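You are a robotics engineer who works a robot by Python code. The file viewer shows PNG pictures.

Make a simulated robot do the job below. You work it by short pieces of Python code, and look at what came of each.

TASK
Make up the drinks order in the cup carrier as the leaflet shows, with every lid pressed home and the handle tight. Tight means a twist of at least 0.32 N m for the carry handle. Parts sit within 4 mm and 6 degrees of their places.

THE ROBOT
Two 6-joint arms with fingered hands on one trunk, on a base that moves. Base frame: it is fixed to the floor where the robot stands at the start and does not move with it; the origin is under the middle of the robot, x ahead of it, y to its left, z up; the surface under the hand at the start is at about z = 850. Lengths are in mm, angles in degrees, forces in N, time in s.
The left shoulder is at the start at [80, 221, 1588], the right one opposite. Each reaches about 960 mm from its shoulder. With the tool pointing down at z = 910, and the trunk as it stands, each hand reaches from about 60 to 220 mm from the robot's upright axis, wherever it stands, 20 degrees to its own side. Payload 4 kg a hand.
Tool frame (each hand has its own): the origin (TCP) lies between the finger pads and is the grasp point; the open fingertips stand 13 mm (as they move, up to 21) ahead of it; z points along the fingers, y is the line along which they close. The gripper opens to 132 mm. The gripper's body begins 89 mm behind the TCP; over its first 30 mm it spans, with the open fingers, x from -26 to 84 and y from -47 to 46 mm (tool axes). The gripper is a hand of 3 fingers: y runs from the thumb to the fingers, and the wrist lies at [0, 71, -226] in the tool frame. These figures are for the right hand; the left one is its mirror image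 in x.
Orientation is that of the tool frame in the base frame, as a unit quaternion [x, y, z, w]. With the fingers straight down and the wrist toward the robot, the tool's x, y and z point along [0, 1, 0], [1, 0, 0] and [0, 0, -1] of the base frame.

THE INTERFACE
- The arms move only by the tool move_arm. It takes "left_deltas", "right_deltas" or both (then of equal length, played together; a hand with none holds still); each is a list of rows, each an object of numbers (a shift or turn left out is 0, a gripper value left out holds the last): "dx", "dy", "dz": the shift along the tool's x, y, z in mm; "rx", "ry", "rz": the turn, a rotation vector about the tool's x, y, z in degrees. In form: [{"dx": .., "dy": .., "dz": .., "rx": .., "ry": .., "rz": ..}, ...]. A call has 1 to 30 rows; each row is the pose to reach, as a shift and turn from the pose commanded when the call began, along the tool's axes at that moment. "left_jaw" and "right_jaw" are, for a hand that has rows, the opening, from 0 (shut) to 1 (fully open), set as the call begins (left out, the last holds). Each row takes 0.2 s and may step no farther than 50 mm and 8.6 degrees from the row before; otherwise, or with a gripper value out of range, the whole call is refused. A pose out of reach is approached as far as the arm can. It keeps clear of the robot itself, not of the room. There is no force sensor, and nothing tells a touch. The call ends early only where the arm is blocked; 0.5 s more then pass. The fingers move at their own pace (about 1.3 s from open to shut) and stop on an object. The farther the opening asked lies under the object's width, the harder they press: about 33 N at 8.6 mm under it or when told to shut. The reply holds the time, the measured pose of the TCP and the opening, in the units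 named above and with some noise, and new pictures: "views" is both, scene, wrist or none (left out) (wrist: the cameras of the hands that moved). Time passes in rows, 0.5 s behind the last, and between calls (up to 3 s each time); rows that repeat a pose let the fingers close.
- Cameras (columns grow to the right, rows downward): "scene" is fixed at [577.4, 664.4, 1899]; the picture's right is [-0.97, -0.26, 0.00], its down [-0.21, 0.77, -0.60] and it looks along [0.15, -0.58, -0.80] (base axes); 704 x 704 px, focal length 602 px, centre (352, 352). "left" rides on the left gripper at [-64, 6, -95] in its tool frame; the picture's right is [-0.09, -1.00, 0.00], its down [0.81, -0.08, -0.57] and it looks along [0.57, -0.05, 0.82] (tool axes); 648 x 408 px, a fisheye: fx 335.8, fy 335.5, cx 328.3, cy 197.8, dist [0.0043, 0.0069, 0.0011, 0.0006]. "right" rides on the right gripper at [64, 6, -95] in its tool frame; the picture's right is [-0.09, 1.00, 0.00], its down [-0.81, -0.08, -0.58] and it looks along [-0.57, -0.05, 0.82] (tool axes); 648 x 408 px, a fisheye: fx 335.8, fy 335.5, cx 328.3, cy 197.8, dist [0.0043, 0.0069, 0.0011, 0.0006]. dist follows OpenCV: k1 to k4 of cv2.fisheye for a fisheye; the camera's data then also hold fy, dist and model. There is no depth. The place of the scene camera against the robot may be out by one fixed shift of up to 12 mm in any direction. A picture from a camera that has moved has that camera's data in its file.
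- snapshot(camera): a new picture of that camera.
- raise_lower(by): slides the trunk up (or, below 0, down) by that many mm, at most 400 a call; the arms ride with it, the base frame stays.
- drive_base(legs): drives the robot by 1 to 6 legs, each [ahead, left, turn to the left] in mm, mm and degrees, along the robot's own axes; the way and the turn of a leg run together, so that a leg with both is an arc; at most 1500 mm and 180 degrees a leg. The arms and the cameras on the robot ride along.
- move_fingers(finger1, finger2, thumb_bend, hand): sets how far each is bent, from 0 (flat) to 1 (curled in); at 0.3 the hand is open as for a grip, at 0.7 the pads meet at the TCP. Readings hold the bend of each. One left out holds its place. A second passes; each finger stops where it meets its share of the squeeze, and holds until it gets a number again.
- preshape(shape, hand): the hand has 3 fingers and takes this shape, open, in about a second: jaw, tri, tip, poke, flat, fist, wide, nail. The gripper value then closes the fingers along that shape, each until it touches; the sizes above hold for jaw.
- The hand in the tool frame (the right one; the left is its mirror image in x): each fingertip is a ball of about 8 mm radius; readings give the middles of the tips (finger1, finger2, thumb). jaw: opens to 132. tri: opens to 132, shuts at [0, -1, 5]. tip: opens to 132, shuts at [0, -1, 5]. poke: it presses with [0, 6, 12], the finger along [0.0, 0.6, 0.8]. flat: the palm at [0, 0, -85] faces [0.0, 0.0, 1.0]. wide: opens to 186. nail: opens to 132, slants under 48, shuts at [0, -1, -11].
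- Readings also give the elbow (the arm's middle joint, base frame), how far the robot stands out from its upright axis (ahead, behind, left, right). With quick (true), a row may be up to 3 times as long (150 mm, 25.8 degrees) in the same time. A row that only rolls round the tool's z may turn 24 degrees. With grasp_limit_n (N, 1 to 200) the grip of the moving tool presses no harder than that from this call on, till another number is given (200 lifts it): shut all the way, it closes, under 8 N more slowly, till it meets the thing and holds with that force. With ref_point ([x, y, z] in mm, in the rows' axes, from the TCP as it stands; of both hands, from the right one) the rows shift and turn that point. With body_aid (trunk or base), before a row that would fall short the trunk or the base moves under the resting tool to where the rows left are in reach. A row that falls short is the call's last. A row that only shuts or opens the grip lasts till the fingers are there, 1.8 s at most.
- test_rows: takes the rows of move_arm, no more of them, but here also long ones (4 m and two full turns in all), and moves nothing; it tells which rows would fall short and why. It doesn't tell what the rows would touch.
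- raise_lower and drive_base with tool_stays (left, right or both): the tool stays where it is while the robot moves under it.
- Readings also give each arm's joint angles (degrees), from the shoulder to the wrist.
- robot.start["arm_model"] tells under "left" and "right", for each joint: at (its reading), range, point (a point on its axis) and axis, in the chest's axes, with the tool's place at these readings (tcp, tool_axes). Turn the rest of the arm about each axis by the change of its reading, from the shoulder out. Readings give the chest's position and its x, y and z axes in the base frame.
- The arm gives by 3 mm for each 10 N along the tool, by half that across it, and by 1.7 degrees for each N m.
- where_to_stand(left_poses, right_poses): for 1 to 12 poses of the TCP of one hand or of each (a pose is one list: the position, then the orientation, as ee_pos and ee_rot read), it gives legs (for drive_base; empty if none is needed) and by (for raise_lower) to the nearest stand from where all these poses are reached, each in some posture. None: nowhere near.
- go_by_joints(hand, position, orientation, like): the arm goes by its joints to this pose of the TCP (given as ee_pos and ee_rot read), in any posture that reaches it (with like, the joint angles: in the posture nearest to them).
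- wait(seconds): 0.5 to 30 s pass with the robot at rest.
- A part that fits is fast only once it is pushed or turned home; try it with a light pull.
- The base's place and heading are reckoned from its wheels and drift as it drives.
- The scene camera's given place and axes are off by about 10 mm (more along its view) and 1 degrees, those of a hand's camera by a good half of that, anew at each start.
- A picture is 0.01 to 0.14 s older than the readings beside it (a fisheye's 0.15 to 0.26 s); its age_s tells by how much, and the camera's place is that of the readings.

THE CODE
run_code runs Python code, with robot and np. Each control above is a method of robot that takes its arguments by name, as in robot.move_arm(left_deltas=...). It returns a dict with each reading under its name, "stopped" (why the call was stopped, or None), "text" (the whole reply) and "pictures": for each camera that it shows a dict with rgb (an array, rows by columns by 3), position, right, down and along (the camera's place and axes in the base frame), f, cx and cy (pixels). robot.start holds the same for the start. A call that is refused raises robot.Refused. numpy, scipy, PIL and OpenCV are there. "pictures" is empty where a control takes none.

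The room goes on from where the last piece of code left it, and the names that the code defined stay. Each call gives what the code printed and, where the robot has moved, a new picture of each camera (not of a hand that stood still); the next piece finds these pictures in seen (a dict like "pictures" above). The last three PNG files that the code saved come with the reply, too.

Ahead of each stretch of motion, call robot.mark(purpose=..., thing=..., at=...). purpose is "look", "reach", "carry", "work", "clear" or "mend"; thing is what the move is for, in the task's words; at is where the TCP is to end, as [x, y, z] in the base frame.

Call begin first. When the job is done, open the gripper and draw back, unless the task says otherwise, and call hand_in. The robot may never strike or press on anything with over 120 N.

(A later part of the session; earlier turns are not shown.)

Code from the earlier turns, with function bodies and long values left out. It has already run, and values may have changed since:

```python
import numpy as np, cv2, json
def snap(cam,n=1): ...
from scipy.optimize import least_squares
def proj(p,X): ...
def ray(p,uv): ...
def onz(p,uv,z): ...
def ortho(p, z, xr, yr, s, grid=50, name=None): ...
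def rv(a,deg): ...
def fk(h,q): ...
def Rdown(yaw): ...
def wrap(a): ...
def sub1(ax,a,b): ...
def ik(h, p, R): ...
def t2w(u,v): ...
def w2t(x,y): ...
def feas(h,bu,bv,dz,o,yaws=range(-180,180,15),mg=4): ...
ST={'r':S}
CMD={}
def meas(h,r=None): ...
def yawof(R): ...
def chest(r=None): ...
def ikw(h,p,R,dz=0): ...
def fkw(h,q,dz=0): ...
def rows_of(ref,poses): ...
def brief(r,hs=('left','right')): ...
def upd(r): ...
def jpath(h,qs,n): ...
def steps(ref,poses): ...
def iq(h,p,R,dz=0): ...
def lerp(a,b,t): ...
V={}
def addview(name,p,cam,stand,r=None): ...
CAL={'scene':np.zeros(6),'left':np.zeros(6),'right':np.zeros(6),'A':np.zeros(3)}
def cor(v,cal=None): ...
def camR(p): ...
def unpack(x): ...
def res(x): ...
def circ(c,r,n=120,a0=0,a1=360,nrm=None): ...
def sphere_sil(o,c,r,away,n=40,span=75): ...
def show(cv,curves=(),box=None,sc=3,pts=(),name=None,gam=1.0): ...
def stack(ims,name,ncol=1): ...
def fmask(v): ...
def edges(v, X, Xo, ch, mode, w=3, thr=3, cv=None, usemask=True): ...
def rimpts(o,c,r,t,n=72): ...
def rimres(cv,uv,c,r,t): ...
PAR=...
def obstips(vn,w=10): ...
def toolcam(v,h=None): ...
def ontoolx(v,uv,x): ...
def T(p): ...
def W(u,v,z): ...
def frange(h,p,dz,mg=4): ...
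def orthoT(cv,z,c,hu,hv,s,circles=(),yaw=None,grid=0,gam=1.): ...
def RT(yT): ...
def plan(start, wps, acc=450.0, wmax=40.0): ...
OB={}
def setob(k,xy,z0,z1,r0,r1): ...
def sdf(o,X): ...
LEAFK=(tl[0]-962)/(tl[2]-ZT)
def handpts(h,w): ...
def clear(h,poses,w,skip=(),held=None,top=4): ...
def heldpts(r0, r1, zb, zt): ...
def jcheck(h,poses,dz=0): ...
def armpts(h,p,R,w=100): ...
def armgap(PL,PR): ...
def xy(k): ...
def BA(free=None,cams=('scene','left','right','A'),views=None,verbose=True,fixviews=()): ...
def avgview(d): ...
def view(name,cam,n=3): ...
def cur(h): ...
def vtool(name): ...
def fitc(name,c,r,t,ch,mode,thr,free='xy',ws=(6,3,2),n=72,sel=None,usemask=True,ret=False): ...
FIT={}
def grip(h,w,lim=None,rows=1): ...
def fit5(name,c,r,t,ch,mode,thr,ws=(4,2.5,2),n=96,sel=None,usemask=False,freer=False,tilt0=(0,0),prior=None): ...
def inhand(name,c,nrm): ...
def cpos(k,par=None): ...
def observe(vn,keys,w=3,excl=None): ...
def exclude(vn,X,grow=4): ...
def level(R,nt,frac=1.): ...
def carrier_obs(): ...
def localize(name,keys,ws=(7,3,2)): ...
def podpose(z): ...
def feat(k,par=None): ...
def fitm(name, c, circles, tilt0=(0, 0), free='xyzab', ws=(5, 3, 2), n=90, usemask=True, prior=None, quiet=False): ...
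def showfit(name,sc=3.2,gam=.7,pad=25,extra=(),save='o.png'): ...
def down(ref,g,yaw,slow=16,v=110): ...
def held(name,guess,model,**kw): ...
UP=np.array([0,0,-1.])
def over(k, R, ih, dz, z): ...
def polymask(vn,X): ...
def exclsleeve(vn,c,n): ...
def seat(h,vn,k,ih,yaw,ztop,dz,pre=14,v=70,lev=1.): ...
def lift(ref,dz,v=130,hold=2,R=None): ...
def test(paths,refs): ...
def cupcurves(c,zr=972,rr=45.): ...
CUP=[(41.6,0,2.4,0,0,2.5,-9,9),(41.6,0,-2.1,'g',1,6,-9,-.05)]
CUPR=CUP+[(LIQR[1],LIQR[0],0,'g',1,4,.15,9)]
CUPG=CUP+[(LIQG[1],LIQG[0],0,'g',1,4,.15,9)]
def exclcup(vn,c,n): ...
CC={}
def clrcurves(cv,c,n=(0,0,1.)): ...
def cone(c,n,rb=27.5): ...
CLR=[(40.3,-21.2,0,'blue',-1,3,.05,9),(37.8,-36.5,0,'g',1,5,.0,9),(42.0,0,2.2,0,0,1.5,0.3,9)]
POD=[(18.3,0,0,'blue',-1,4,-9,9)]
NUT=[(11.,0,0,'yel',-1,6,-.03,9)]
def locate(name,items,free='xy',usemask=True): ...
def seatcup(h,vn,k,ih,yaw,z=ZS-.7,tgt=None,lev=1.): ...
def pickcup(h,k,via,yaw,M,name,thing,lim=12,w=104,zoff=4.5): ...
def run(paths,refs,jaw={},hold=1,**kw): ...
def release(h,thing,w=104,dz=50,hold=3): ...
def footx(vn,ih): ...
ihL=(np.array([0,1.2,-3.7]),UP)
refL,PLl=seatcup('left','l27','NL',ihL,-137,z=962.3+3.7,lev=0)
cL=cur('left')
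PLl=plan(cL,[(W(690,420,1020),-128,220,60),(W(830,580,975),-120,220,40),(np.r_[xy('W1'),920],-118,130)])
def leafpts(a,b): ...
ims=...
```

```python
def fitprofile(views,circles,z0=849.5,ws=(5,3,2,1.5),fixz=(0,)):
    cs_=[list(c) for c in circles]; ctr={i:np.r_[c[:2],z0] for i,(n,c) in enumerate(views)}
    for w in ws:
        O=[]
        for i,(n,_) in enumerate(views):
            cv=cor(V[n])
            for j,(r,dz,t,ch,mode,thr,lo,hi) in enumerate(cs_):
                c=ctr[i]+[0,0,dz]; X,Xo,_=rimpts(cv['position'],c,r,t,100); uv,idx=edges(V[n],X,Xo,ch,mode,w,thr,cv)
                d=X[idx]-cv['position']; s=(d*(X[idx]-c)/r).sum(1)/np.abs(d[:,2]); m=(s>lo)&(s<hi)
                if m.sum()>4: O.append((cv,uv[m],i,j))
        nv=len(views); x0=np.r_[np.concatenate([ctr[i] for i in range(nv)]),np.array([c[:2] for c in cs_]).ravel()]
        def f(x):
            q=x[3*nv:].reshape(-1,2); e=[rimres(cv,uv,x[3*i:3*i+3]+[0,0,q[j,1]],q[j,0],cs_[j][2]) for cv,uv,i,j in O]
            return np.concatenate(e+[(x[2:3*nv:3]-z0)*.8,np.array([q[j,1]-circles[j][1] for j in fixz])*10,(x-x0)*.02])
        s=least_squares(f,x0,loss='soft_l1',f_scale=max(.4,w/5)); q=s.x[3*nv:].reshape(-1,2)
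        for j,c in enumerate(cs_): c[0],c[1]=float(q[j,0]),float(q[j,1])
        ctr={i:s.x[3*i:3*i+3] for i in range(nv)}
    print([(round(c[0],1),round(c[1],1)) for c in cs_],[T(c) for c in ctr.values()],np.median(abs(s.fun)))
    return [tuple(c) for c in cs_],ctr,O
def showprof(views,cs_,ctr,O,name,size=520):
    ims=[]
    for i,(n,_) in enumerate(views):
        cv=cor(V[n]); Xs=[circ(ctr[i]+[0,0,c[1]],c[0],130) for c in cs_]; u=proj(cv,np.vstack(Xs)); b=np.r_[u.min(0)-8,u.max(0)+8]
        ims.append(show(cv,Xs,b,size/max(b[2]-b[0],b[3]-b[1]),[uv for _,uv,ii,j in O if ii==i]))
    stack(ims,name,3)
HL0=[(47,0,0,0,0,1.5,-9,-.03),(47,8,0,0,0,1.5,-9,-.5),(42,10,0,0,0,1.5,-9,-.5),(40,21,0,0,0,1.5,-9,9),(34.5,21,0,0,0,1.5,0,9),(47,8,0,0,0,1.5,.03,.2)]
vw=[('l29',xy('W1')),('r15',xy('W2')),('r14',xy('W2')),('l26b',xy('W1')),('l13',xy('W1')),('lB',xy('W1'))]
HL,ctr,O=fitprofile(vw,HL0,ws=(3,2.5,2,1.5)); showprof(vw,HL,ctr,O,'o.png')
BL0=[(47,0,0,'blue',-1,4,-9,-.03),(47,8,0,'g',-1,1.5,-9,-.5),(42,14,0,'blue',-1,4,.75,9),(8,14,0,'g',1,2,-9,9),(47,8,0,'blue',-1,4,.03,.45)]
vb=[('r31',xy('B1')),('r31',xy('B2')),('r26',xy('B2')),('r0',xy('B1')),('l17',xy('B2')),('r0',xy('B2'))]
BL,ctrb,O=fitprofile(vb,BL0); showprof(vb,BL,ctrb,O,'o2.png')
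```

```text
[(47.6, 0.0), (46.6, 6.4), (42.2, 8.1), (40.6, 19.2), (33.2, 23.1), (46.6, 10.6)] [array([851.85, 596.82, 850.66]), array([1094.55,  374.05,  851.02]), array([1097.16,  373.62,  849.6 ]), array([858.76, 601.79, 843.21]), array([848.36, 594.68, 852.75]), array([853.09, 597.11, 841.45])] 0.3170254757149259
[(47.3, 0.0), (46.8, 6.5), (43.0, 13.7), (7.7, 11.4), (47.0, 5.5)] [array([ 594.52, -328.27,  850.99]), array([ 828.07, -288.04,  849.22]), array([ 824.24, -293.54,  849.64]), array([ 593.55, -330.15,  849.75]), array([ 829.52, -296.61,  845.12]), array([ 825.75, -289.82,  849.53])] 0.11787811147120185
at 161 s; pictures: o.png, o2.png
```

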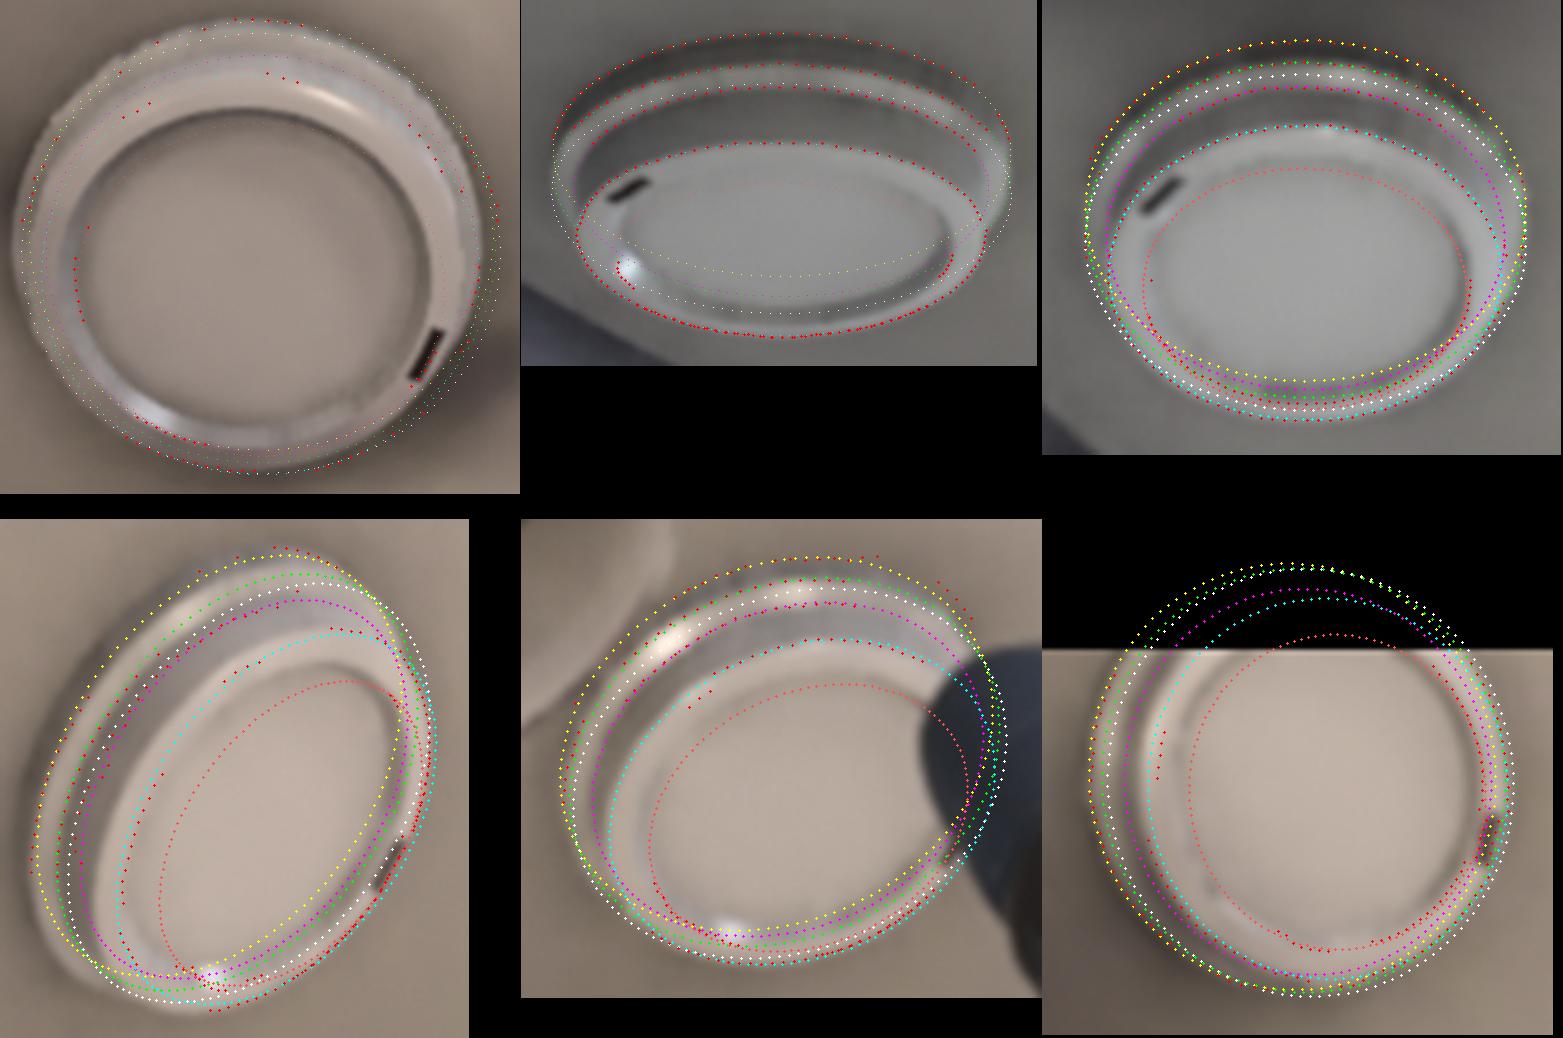

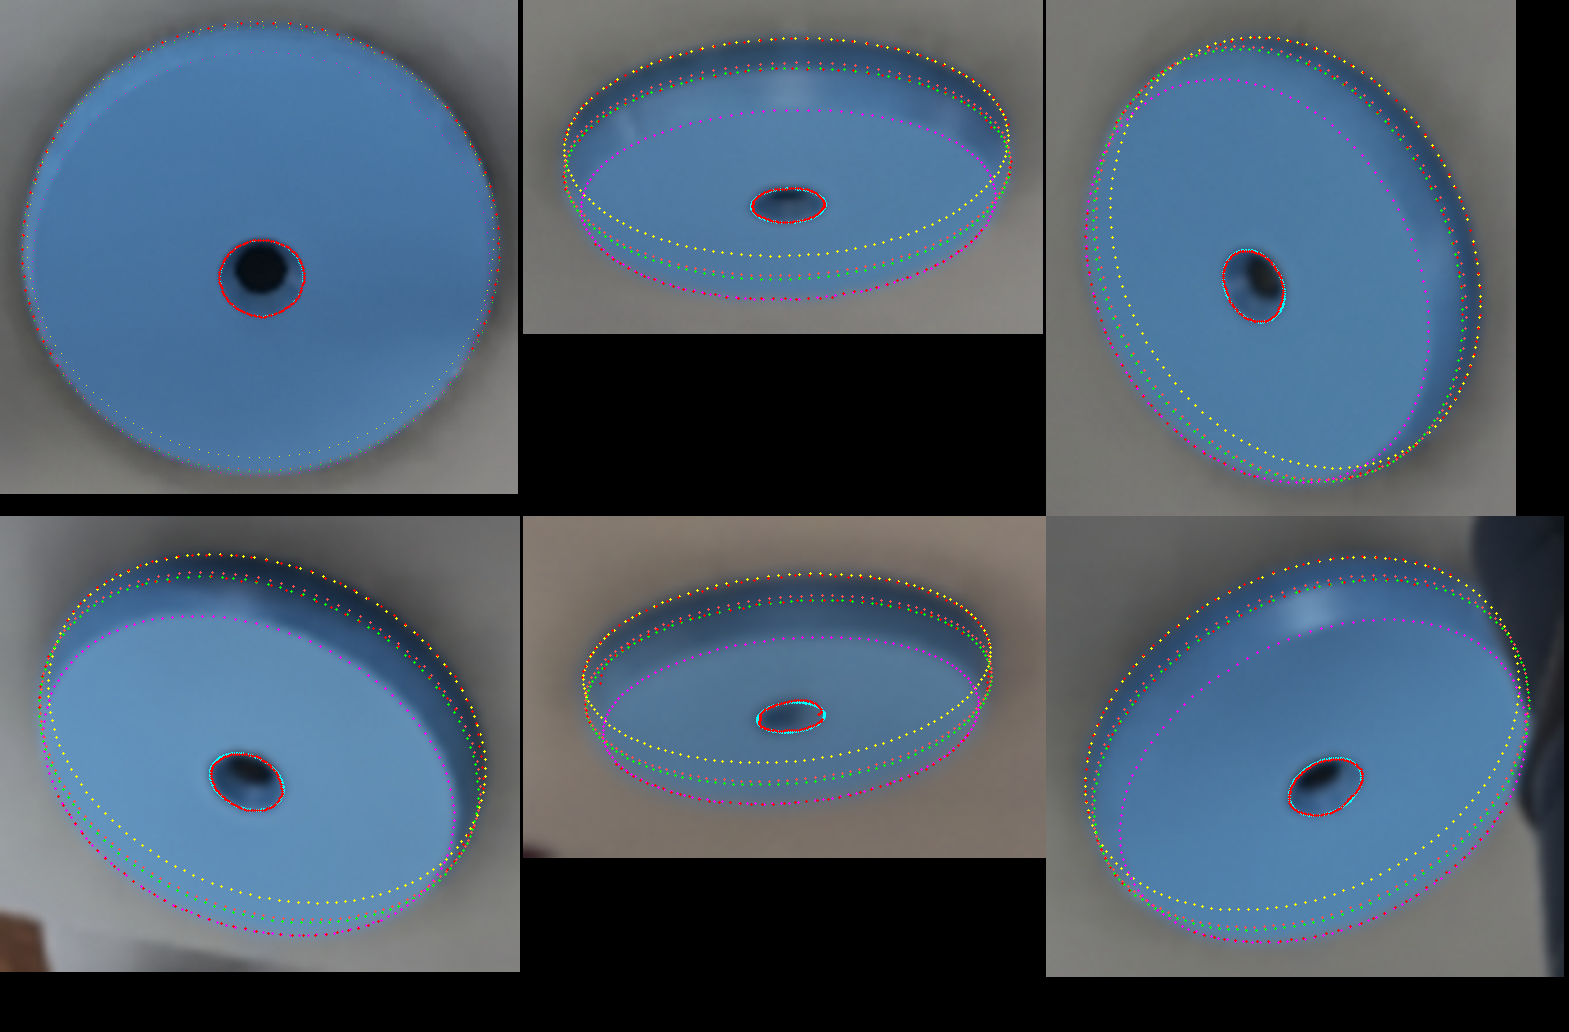

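```python
from scipy.ndimage import gaussian_filter
def coarse(name,c,circles,rng=8,zs=(0,),nrm=(0,0,1.),cap=4.):
    v=V[name]; cv=cor(v); G=[[gaussian_filter(v['f32'][...,k],1.,order=o) for k in range(3)] for o in ((0,1),(1,0))]; best=[]
    Xs=[];Xo=[]
    for r,dz,t,ch,mode,thr,lo,hi in circles:
        cc=np.array(c)+np.array(nrm)*dz; X=circ(cc,r+t,100,nrm=nrm); d=X-cv['position']; s=(d*(X-cc)/r)[:,:2].sum(1)/np.abs(d[:,2]); m=(s>lo)&(s<hi)
        Xs.append(X[m]); Xo.append((np.roll(X,-1,0)-np.roll(X,1,0))[m]*.1)
    Xs=np.vstack(Xs); Xo=np.vstack(Xo); t=proj(cv,Xs+Xo)-proj(cv,Xs); t/=np.linalg.norm(t,axis=1,keepdims=True)
    for dz in zs:
      for dx in np.arange(-rng,rng+.1,.6):
        for dy in np.arange(-rng,rng+.1,.6):
            u=proj(cv,Xs+[dx,dy,dz]).round().astype(int); u[:,0]=np.clip(u[:,0],0,G[0][0].shape[1]-1); u[:,1]=np.clip(u[:,1],0,G[0][0].shape[0]-1)
            g=np.sqrt(sum((G[0][k][u[:,1],u[:,0]]*t[:,1]-G[1][k][u[:,1],u[:,0]]*t[:,0])**2 for k in range(3))/3)
            best.append((np.minimum(g,cap).mean(),dx,dy,dz))
    b=max(best); return np.array(c)+b[1:]
HL0=[(47.3,0,0,0,0,1.2,-9,-.03),(47.,6.4,0,0,0,1.2,-9,-.5),(42.2,8.1,0,0,0,1.2,-9,-.5),(40.6,19.2,0,0,0,1.2,-9,9),(35.,19.2,0,0,0,1.2,-9,9),(47.,6.4,0,0,0,1.2,.03,.3)]
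vw=[(n,coarse(n,np.r_[xy(k),849.5],HL0)) for n,k in (('l29','W1'),('r15','W2'),('r14','W2'),('l26b','W1'),('l13','W1'))]
HL,ctr,O=fitprofile(vw,HL0,ws=(2.5,2,1.5)); showprof(vw,HL,ctr,O,'o.png')
for k,M in (('FM',CUPR),('NR',CUPG),('FR',CLR)): fitm('s4',np.r_[cpos(k),968.2 if M is not CLR else 967.5],M[:1] if M is not CLR else M[:2],free='xy',ws=(2,1.2),n=60); print(k,T(CC[k]))
```

```text
[(47.8, -0.0), (46.9, 6.5), (42.3, 8.2), (40.8, 19.4), (34.7, 19.8), (47.2, 5.8)] [array([850.72, 593.96, 848.75]), array([1095.33,  374.94,  850.16]), array([1097.34,  373.76,  849.53]), array([850.26, 594.67, 849.34]), array([850.27, 593.62, 849.64])] 0.12802157843960435
s4 fit T [742.12 183.24 968.2 ] lean [0. 0.] [(60, 0.0, 0.1)]
FM [742.  183.2 968. ]
s4 fit T [611.4   69.69 968.2 ] lean [0. 0.] [(58, 0.09, 0.14)]
NR [611.05  70.15 968.64]
s4 fit T [742.79  68.55 967.5 ] lean [0. 0.] [(29, -0.02, 0.09), (27, 0.02, 0.15)]
FR [742.4  68.2 967.6]
at 161 s; pictures: o.png
```

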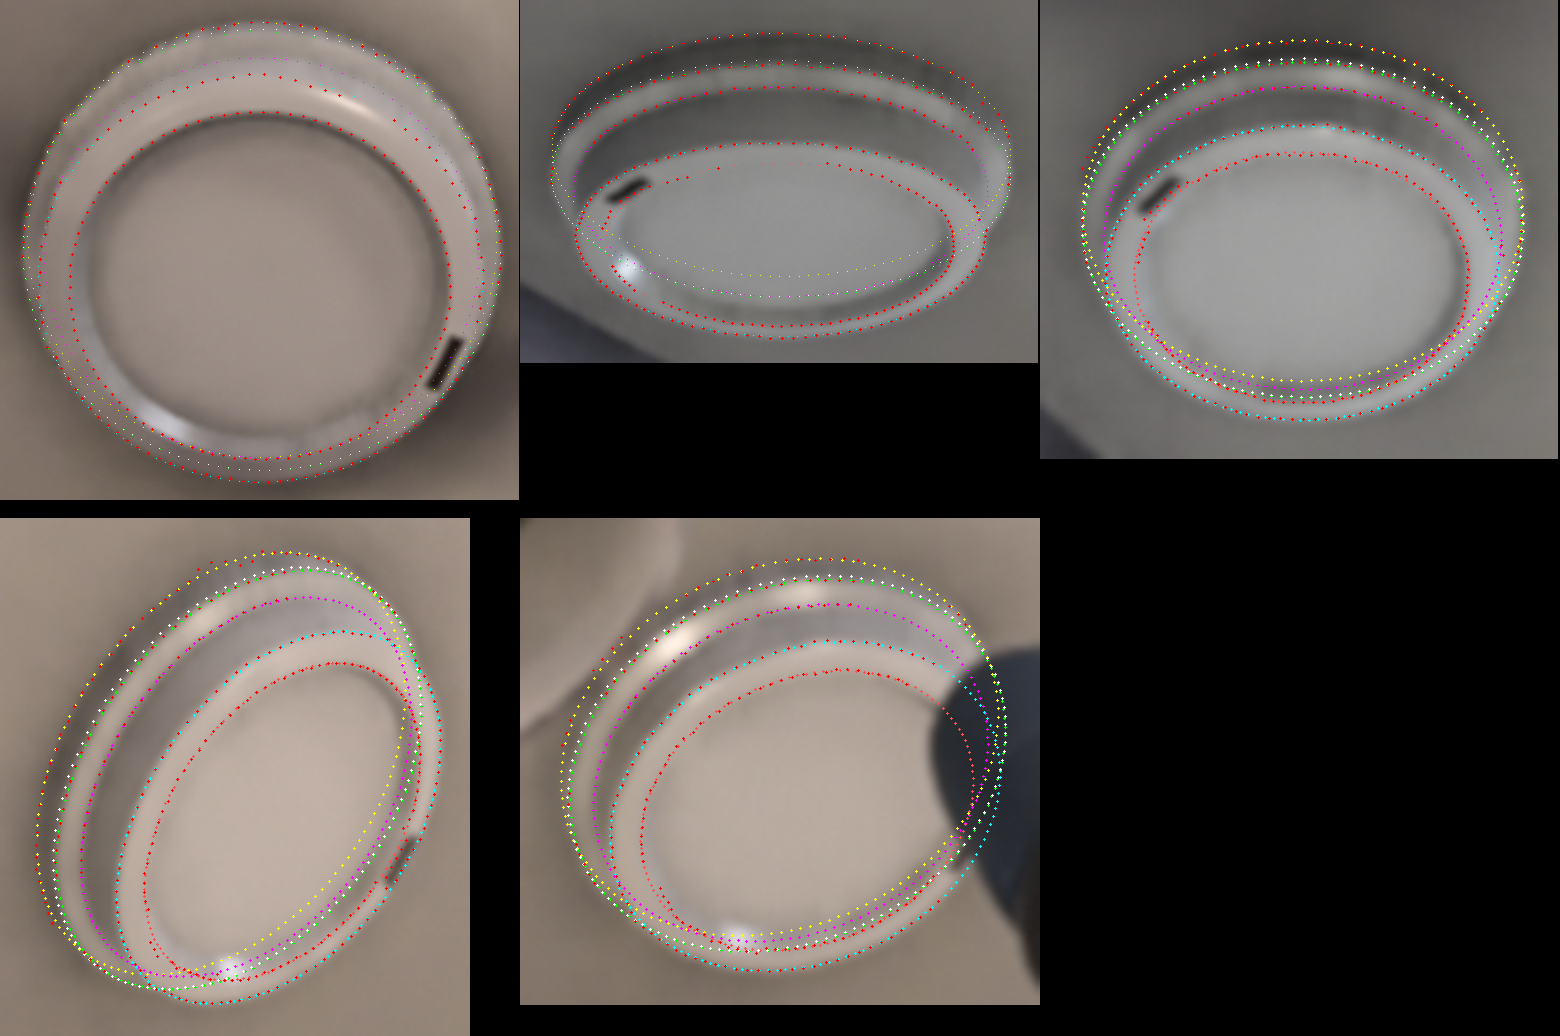

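```python
HLM=[(47.6,0,0,0,0,1.2,-9,-.03),(42.3,8.2,0,0,0,1.2,-9,-.06),(40.8,19.5,0,0,0,1.2,-9,9),(34.7,19.6,0,0,0,1.2,-9,9),(47.2,5.8,0,0,0,1.2,.03,.3)]
cW1,_=fitm('l29',ctr[0],HLM,free='xyz',ws=(2,1.5))
fitm('s4',np.r_[cpos('FL'),968.2],CUP[:1],free='xy',ws=(2,1.2),n=60)
ref=vtool('l29'); g=np.r_[cW1[:2],cW1[2]+21.3]-RT(-118)[:,1]*.7; print(T(g))
r=run({'left':down(ref,g,-118)},{'left':ref},hold=0); r=grip('left',0,12)
view('l30','left'); p,R=vtool('l30'); c0=coarse('l30',np.r_[cW1[:2],p[2]-21.3],HLM,rng=4,zs=(-1.5,0,1.5))
ihL,c,nn=held('l30',(R.T@(c0-p),UP),HLM,ws=(3,2,1.5),n=140); showfit('l30',3.6,1.0);
```

```text
l29 fit T [850.72 593.97 848.85] lean [0. 0.] [(18, 0.14, 0.35), (19, -0.36, 0.45), (82, -0.32, 0.46), (90, 0.1, 0.19), (21, 0.07, 0.15)]
s4 fit T [744.22 299.53 968.2 ] lean [0. 0.] [(56, 0.05, 0.12)]
[851.05 594.59 870.15]
t=162.3 left: T[849.83 592.89 870.82] err [-1.22 -1.69  0.67] yawT -117.9 tilt [-0.1  -0.11] grip 111.7 chestz 1587.8
t 164.4 grip 73.9 tips [[-12.2, 47.8, 5.0], [12.7, 47.4, 5.6], [0.3, -42.7, 3.8]] pos [849.8  592.12 872.  ] None
l30 fit T [847.29 590.79 850.44] lean [ 0.53 -0.05] [(28, 0.11, 0.17), (20, -0.08, 1.03), (90, -0.35, 0.44), (119, 0.2, 0.24), (18, -0.16, 0.18)]
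  in hand [-1.28  2.8  20.29] [ 0.46 -0.04]
at 164 s; pictures: scene, left, o.png
```

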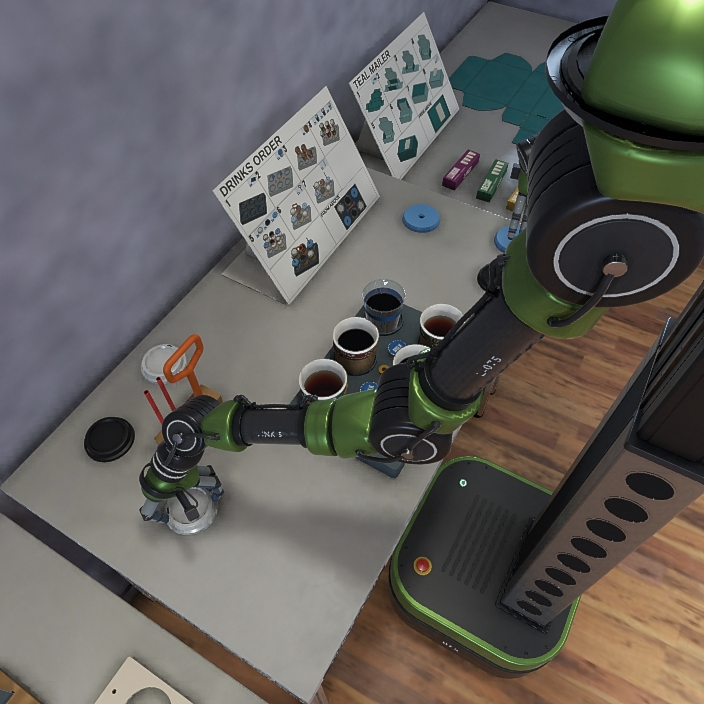

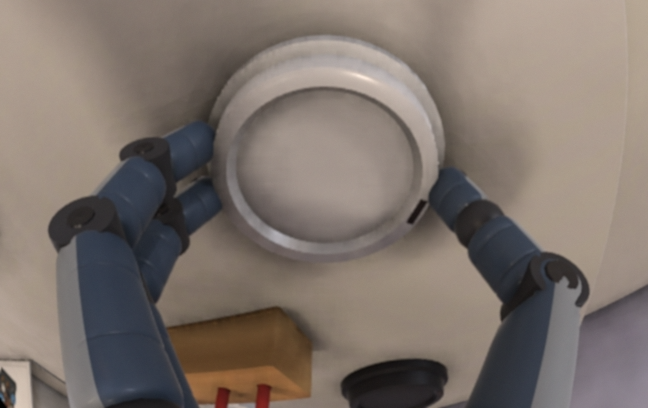

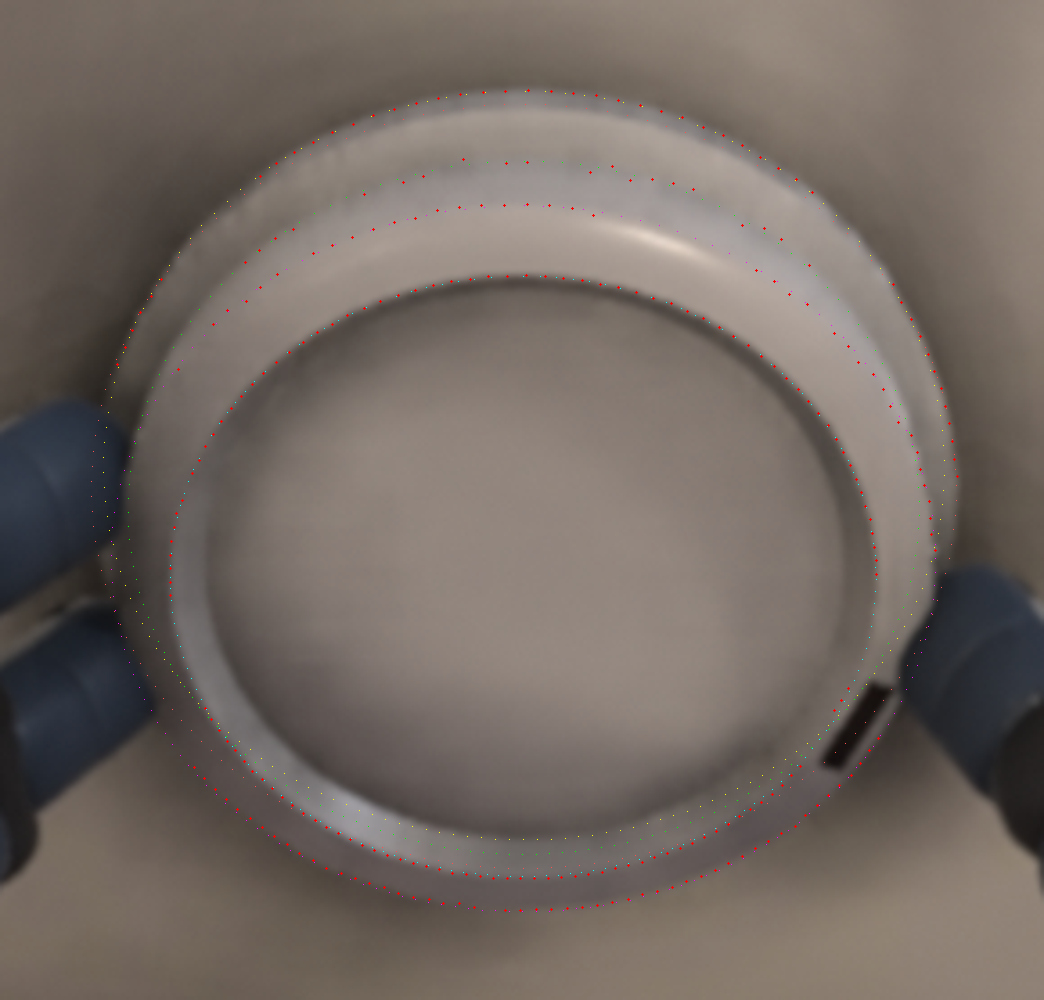

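```python
HLM=[(47.6,0,0,0,0,1.2,-9,-.03),(40.65,19.5,0,0,0,1.2,-9,9),(34.8,19.6,0,0,0,1.2,-9,9),(47.2,5.8,0,0,0,1.2,.03,.3)]
CC['FL']=W(743.6,299.9,968.2); CC['NR']=W(611.3,69.8,968.2); CC['FM']=W(742.1,183.2,968.2); CC['FR']=W(742.6,68.4,967.5)
HLD=heldpts(47.6,41,20.5,1)
def lidpose(c,R,ih,zb): return np.r_[c[:2],zb]-R@ih[0]
cL=cur('left'); OB.pop('W1')
PLl=plan(cL,[(cL[0]+W(-10,-15,110),-120,180,50),(W(780,400,1015),-130,200,50),(lidpose(CC['FL'],RT(-135),ihL,992.5),-135,160)])
cl=clear('left',PLl,76,held=HLD); print(len(PLl),jcheck('left',PLl),cl)
robot.mark(purpose='carry',thing='white lid',at=list(map(float,lidpose(CC['FL'],RT(-135),ihL,965))))
r=run({'left':PLl},{'left':cL},hold=3)
view('l31','left'); view('s5','scene',8)
ihL,c,nn=held('l31',ihL,HLM,ws=(4,2,1.5),n=140); Xl=FIT['Xs']
cv=cor(V['l31']); a=show(cv,Xl+[rimpts(cv['position'],CC[k],41.6,2.4,200)[0] for k in CC]+[circ(np.r_[cpos('nut'),898.5],11,60),circ(np.r_[cpos('hL'),903.5],18.3,80)],None,2.4,gam=.8,name='o.png')
```

```text
13 margin 30 maxstep 9 elbow z 1211 q [ -25.   -9.    0.  109.  -37.  -85. -113.] {'table': 9, 'cFL': 22, 'cFM': 34, 'slFL': 46}
t=167.7 left: T[ 745.78  300.57 1010.9 ] err [-0.71 -0.4  -1.9 ] yawT -134.9 tilt [-0.08  0.33] grip 73.8 chestz 1588.6
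l31 fit T [742.51 299.42 990.27] lean [ 0.84 -0.69] [(30, 0.27, 0.27), (105, -0.01, 0.24), (110, -0.09, 0.28), (17, -0.25, 0.5)]
  in hand [-1.4   3.19 20.62] [ 0.8  -0.28]
at 168 s; pictures: scene, left, o.png
```

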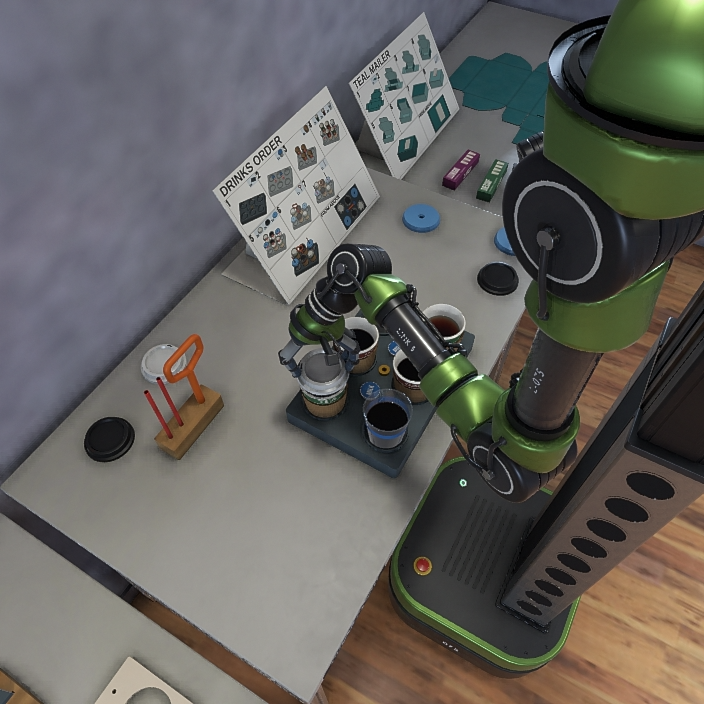

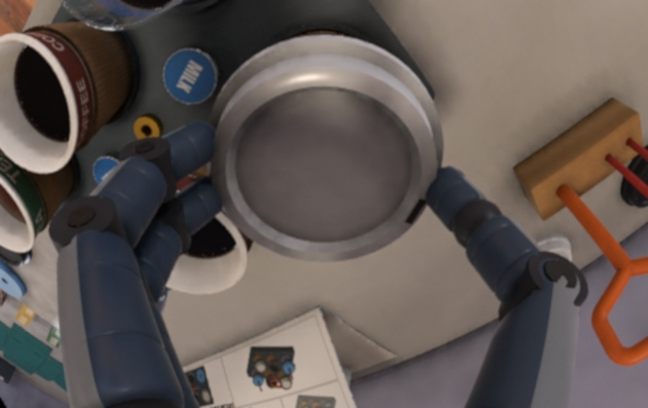

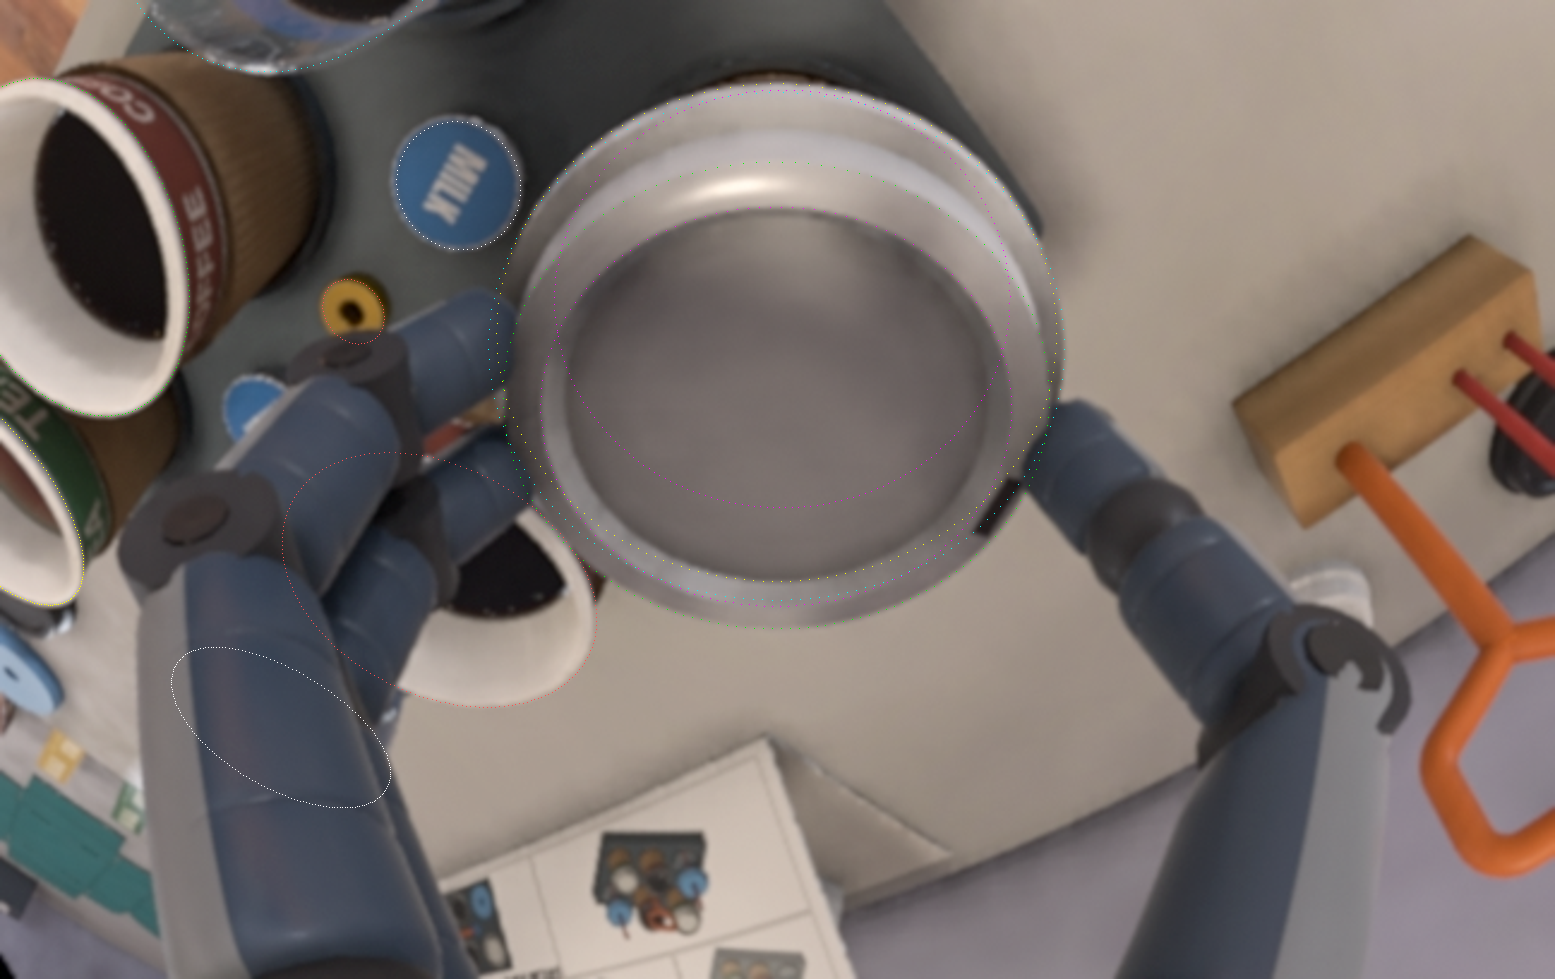

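```python
MAP={k:[CUPR if k in('FM','NM') else CUPG if k in ('FL','NR') else CLR,CC[k].copy()] for k in CC}
MAP['NL'][1][2]=967.5; MAP['nut']=[NUT,np.r_[cpos('nut'),PAR['znut']]]; MAP['m1']=[POD,np.r_[cpos('hL'),903.5]]; MAP['m2']=[POD,W(677.5,127.8,903.5)]
def mapedges(n,k,w):
    v=V[n]; cv=cor(v); M,c=MAP[k]; out=[]; far=v['cam']=='scene'
    for j,(r,dz,t,ch,mode,thr,lo,hi) in enumerate(M):
        if M in (CUPR,CUPG) and j>0: continue
        if M is CLR and j==2: continue
        cc=c+[0,0,dz]; D=np.linalg.norm(cc-cv['position']); npt=int(np.clip(2*np.pi*r*cv['f']/D/4,20,80))
        X,Xo,_=rimpts(cv['position'],cc,r,t,npt); uv,idx=edges(v,X,Xo,ch,mode,w,thr,cv)
        d=X[idx]-cv['position']; s=(d*(X[idx]-cc)/r).sum(1)/np.abs(d[:,2]); uv=uv[(s>lo)&(s<hi)]
        if v.get('excl') is not None and len(uv): uv=uv[~v['excl'][uv[:,1].astype(int),uv[:,0].astype(int)]]
        if len(uv)>=6: out.append((n,k,r,dz,t,uv))
    return out
def mapfit(vis,free=(),ws=(4,2.5,1.5),sig=(1.2,1.2,1.2,.08,.08,.08),verbose=True):
    hv=[n for n in vis if V[n]['cam']!='scene']
    for n in hv: CAL.setdefault(n,np.zeros(6))
    for w in ws:
        O=[o for n in vis for k in vis[n] for o in mapedges(n,k,w if V[n]['cam']!='scene' else min(w,2))]
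        c0={k:MAP[k][1].copy() for k in free}; x0=np.r_[np.concatenate([CAL[n] for n in hv]) if hv else [],np.concatenate([c0[k] for k in free]) if free else []]
        def un(x): return dict(CAL,**{n:x[6*i:6*i+6] for i,n in enumerate(hv)}),{k:x[6*len(hv)+3*i:6*len(hv)+3*i+3] for i,k in enumerate(free)}
        def f(x,det=False):
            cal,cs_=un(x); cvs={n:cor(V[n],cal) for n in vis}
            e=[rimres(cvs[n],uv,cs_.get(k,MAP[k][1])+[0,0,dz],r,t) for n,k,r,dz,t,uv in O]
            if det: return e
            o=np.concatenate(e)/.5; o=np.sign(o)*np.sqrt(np.log1p((o/max(1.2,w/1.5))**2))*max(1.2,w/1.5)
            return np.concatenate([o]+[cal[n]/np.array(sig) for n in hv]+[(cs_[k]-c0[k])/3 for k in free])
        s=least_squares(f,x0,method='lm',xtol=1e-5,ftol=1e-5); cal,cs_=un(s.x); CAL.update(cal)
        for k in free: MAP[k][1]=cs_[k].copy()
    if verbose:
        for k in free: print(k,T(MAP[k][1]))
        for n in hv: print(n,T(CAL[n][:3]),CAL[n][3:],[(k,len(e),round(float(np.median(abs(e))),2)) for (nn_,k,*_),e in zip(O,f(s.x,True)) if nn_==n])
def excllid(vn,c,n,h=19.5):
    m=polymask(vn,np.vstack([circ(c,48,60,nrm=n),circ(c+n*7,48,60,nrm=n),circ(c+n*h,43,60,nrm=n)])); V[vn]['excl']=cv2.dilate(m.astype(np.uint8),np.ones((9,9),np.uint8))>0
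excllid('l31',c,nn)
for n in ('l21','l25','l28'): V[n]['excl']=None
VIS={'s3':['FM','FR','nut','m1','m2'],'s4':['FM','FR','NR','m2','nut'],'s5':['NL','FR','nut','m1'],'l19c':['FM','FR','m1'],'l23':['NM','NR','nut','m1'],'l27':['FM','FL','FR'],
 'l31':['NM','NR','FM','nut','m1'],'l21':['NM','NR','FR','FM','m1'],'l25':['FL','NM','m1','FM'],'l28':['NL','NM','FM','FL','FR','nut']}
mapfit(VIS,free=[k for k in MAP if k!='nut'])
ihL,c,nn=held('l31',ihL,HLM,ws=(2,1.5),n=140,usemask=False)
print('lid-cup',T(c-MAP['FL'][1]))
cs=cor(V['s5']); u=proj(cs,c); show(cs,[circ(c,47.6,100),circ(c+[0,0,19.5],40.65,100),rimpts(cs['position'],MAP['FL'][1],41.6,2.4,100)[0]],(u[0]-45,u[1]-45,u[0]+45,u[1]+55),9,name='o.png');
```

```text
FM [741.81 183.65 968.88]
FR [742.47  69.09 968.51]
NR [611.33  70.57 969.18]
NM [610.18 185.18 968.9 ]
FL [743.65 300.22 969.13]
NL [610.51 298.17 968.51]
m1 [676.06 242.33 903.58]
m2 [676.97 125.19 901.09]
l19c [-0.18 -0.28  0.37] [-0.   -0.01  0.01] [('FM', 27, 0.07), ('FR', 17, 0.1), ('m1', 33, 0.2)]
l23 [-0.8   0.64  1.34] [-0.09 -0.07 -0.06] [('NM', 80, 0.15), ('NR', 56, 0.12), ('nut', 11, 0.09), ('m1', 33, 0.14)]
l27 [0.75 1.29 0.09] [ 0.08 -0.01 -0.03] [('FM', 71, 0.17), ('FL', 24, 0.14), ('FR', 29, 0.19), ('FR', 26, 0.24)]
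l31 [0.02 1.14 1.25] [-0.01 -0.1  -0.06] [('NM', 51, 0.15), ('NR', 30, 0.23), ('FM', 22, 0.13), ('nut', 7, 0.08), ('m1', 40, 0.25)]
l21 [ 0.99 -0.21 -2.14] [0.12 0.08 0.1 ] [('NM', 78, 0.13), ('NR', 58, 0.22), ('FR', 39, 0.19), ('FR', 35, 0.35), ('FM', 51, 0.17), ('m1', 41, 0.32)]
l25 [ 0.77 -0.02 -0.34] [ 0.09  0.01 -0.09] [('FL', 76, 0.22), ('NM', 54, 0.18), ('m1', 41, 0.25), ('FM', 39, 0.16)]
l28 [-0.83  0.47 -2.31] [ 0.05 -0.06 -0.01] [('NL', 49, 0.18), ('NL', 56, 0.21), ('NM', 44, 0.11), ('FM', 79, 0.19), ('FL', 50, 0.18), ('FR', 30, 0.14), ('FR', 24, 0.43), ('nut', 11, 0.09)]
l31 fit T [742.69 300.77 991.49] lean [ 0.74 -0.81] [(30, 0.28, 0.28), (131, -0.0, 0.32), (124, -0.06, 0.27), (21, -0.24, 0.39)]
  in hand [-1.39  3.18 20.64] [ 0.78 -0.25]
lid-cup [-0.97  0.55 22.35]
at 168 s; pictures: o.png
```

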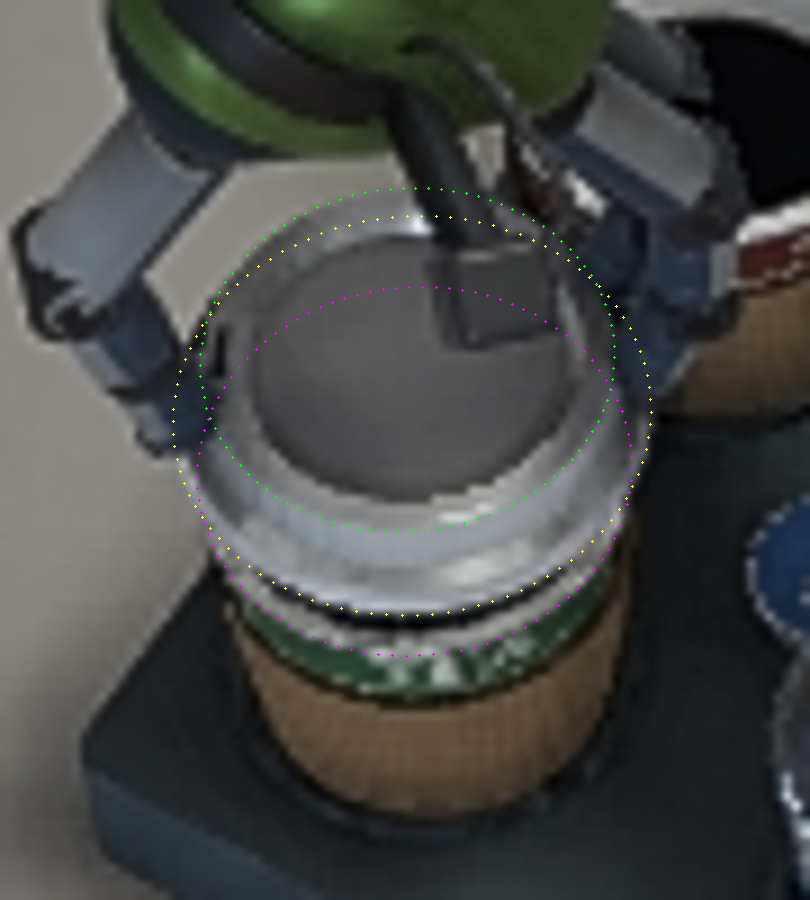

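```python
ref=vtool('l31'); R1=level(RT(-135),ihL[1],.7); cF=MAP['FL'][1]
P_=lambda zb: lidpose(cF,R1,ihL,zb)
Pth=plan(ref,[(P_(977),R1,50,3),(P_(964),R1,18)])
print(len(Pth),clear('left',Pth,76,skip=('cFL',)))
r=run({'left':Pth},{'left':ref},hold=3)
def lidstate(h,name,ih,M,refs,k,hh=19.5):
    view(name,h); ih2,c,nn=held(name,ih,M,ws=(5,2.5,1.5),n=140,quiet=True); excllid(name,c,nn,hh); mapfit({name:refs},verbose=False)
    p,R=vtool(name); c=p+R@ih2[0]; nn=R@ih2[1]
    print(f"  lid rel. rim {T(c-MAP[k][1])} lean {np.degrees(T(nn)[:2])} tcp-cmd {T(p-CMD[h][0])} corr {T(CAL[name][:3])} tips {ST['r'][h+'_fingertips']} {FIT['q']}")
    return ih2,c,nn
ih2,c,nn=lidstate('left','l32',ihL,HLM,['NM','NR','FM','nut','m1'],'FL')
```

```text
6 {'slFL': 25, 'cFM': 28, 'slFM': 41, 'cNL': 45}
t=169.6 left: T[746.86 300.47 984.99] err [ 0.16 -1.11  0.33] yawT -135.3 tilt [ 0.73 -0.34] grip 73.8 chestz 1588.6
  in hand [-1.56  3.15 20.42] [ 1.27 -0.3 ]
  lid rel. rim [ 0.31 -0.76 -4.54] lean [ 0.36 -0.45] tcp-cmd [ 0.34 -0.92  0.39] corr [0.14 0.03 0.12] tips [[-12.2, 47.8, 5.0], [11.8, 47.7, 5.1], [0.3, -42.7, 3.8]] [(30, 0.38, 0.38), (103, -0.03, 0.25), (112, -0.07, 0.27), (15, -0.28, 0.35)]
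at 170 s; pictures: scene, left
```

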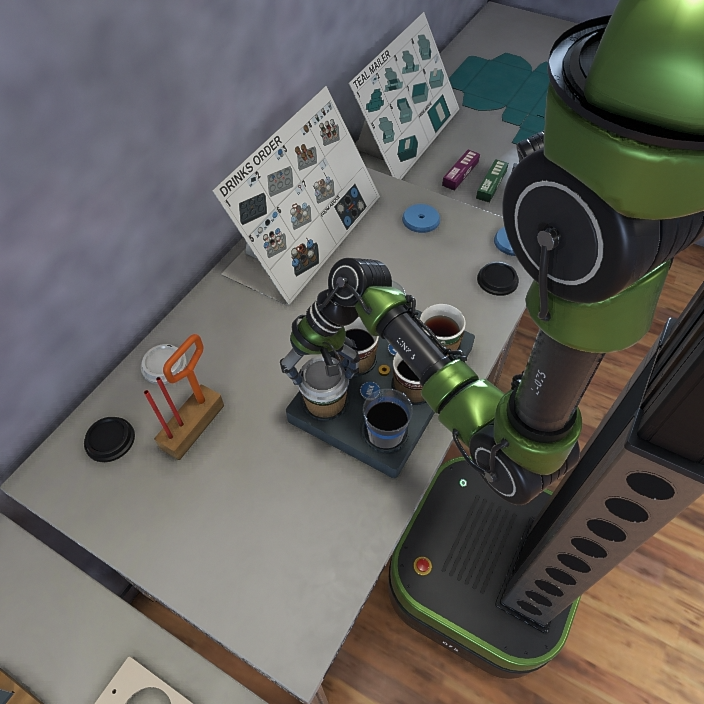

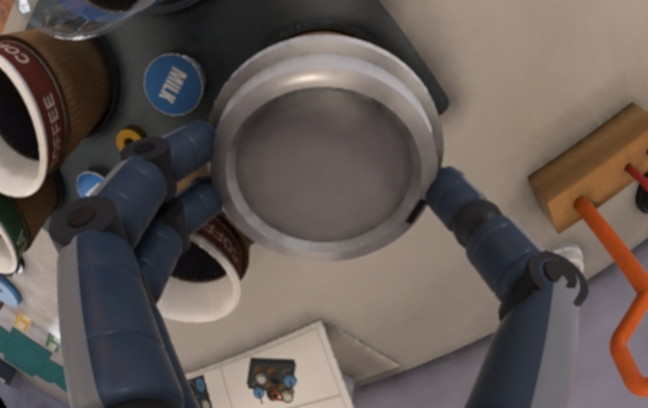

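```python
def rel(h,dzs,hold=2,d=(0,0),**kw):
    p0,R0=CMD[h]; n=len(dzs); return run({h:[(p0+W(d[0]*(i+1)/n,d[1]*(i+1)/n,z),R0) for i,z in enumerate(dzs)]},{h:CMD[h]},hold=hold,check=False,**kw)
robot.mark(purpose='work',thing='white lid (press home)',at=list(map(float,CMD['left'][0]-[0,0,2])))
r=rel('left',[-3,-6,-9],hold=3)
ih3,c,nn=lidstate('left','l33',ih2,HLM,['NM','NR','FM','nut','m1'],'FL')
```

```text
t=170.9 left: T[747.7  299.92 981.91] err [ 1.   -1.66  6.25] yawT -135.3 tilt [ 0.79 -0.61] grip 73.8 chestz 1588.0
  in hand [-1.84  3.11 19.23] [ 1.51 -0.39]
  lid rel. rim [ 0.29 -0.69 -5.52] lean [ 0.53 -0.3 ] tcp-cmd [ 0.48 -1.    7.22] corr [-0.55  0.5   1.02] tips [[-12.2, 47.8, 5.0], [11.8, 47.7, 5.1], [0.3, -42.7, 3.8]] [(31, 0.36, 0.36), (99, -0.05, 0.23), (112, -0.12, 0.32), (16, -0.32, 0.45)]
at 171 s; pictures: scene
```

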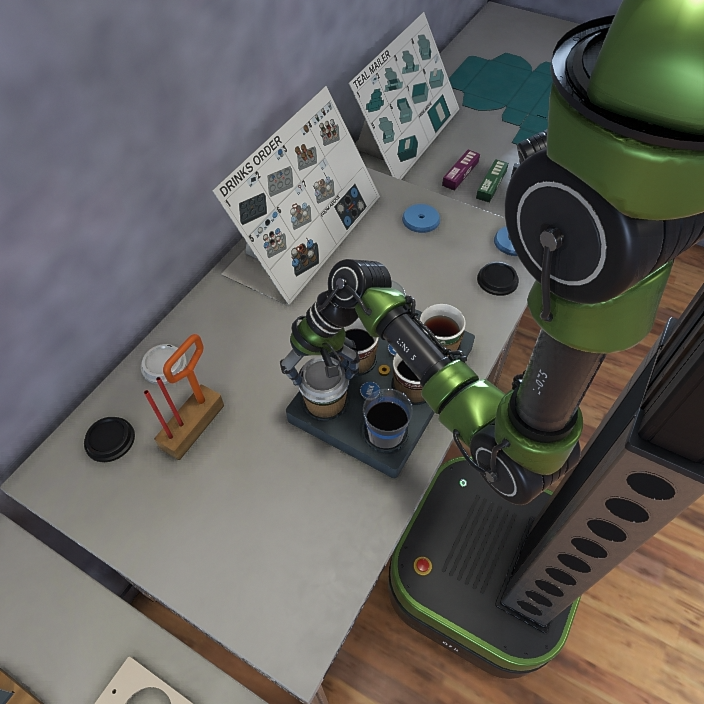

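```python
view('s6','scene',6)
r=rel('left',[5,10,14,17],hold=3)
ih4,c,nn=lidstate('left','l34',ih3,HLM,['NM','NR','FM','nut','m1'],'FL'); view('s7','scene',6)
def zoom(names,c,hw=40,up=30,dn=50,sc=6.5,gam=.8,name='o.png'):
    u=proj(cor(V[names[0]]),c); stack([show(cor(V[n]),[],(u[0]-hw,u[1]-up,u[0]+hw,u[1]+dn),sc,gam=gam) for n in names],name,len(names))
zoom(['s5','s6','s7'],MAP['FL'][1])
```

```text
t=172.4 left: T[747.32 299.91 991.42] err [ 0.62 -1.67 -1.24] yawT -135.3 tilt [ 0.69 -0.33] grip 74.2 chestz 1587.3
  in hand [-1.81  3.2  20.46] [ 1.21 -0.26]
  lid rel. rim [0.06 0.18 1.88] lean [ 0.32 -0.44] tcp-cmd [ 0.3  -0.13 -1.15] corr [-0.36  1.36  0.14] tips [[-12.2, 47.8, 5.0], [11.8, 47.7, 5.1], [0.3, -42.7, 3.8]] [(30, 0.39, 0.39), (105, -0.07, 0.3), (110, -0.06, 0.31), (18, -0.33, 0.36)]
at 172 s; pictures: scene, left, o.png
```

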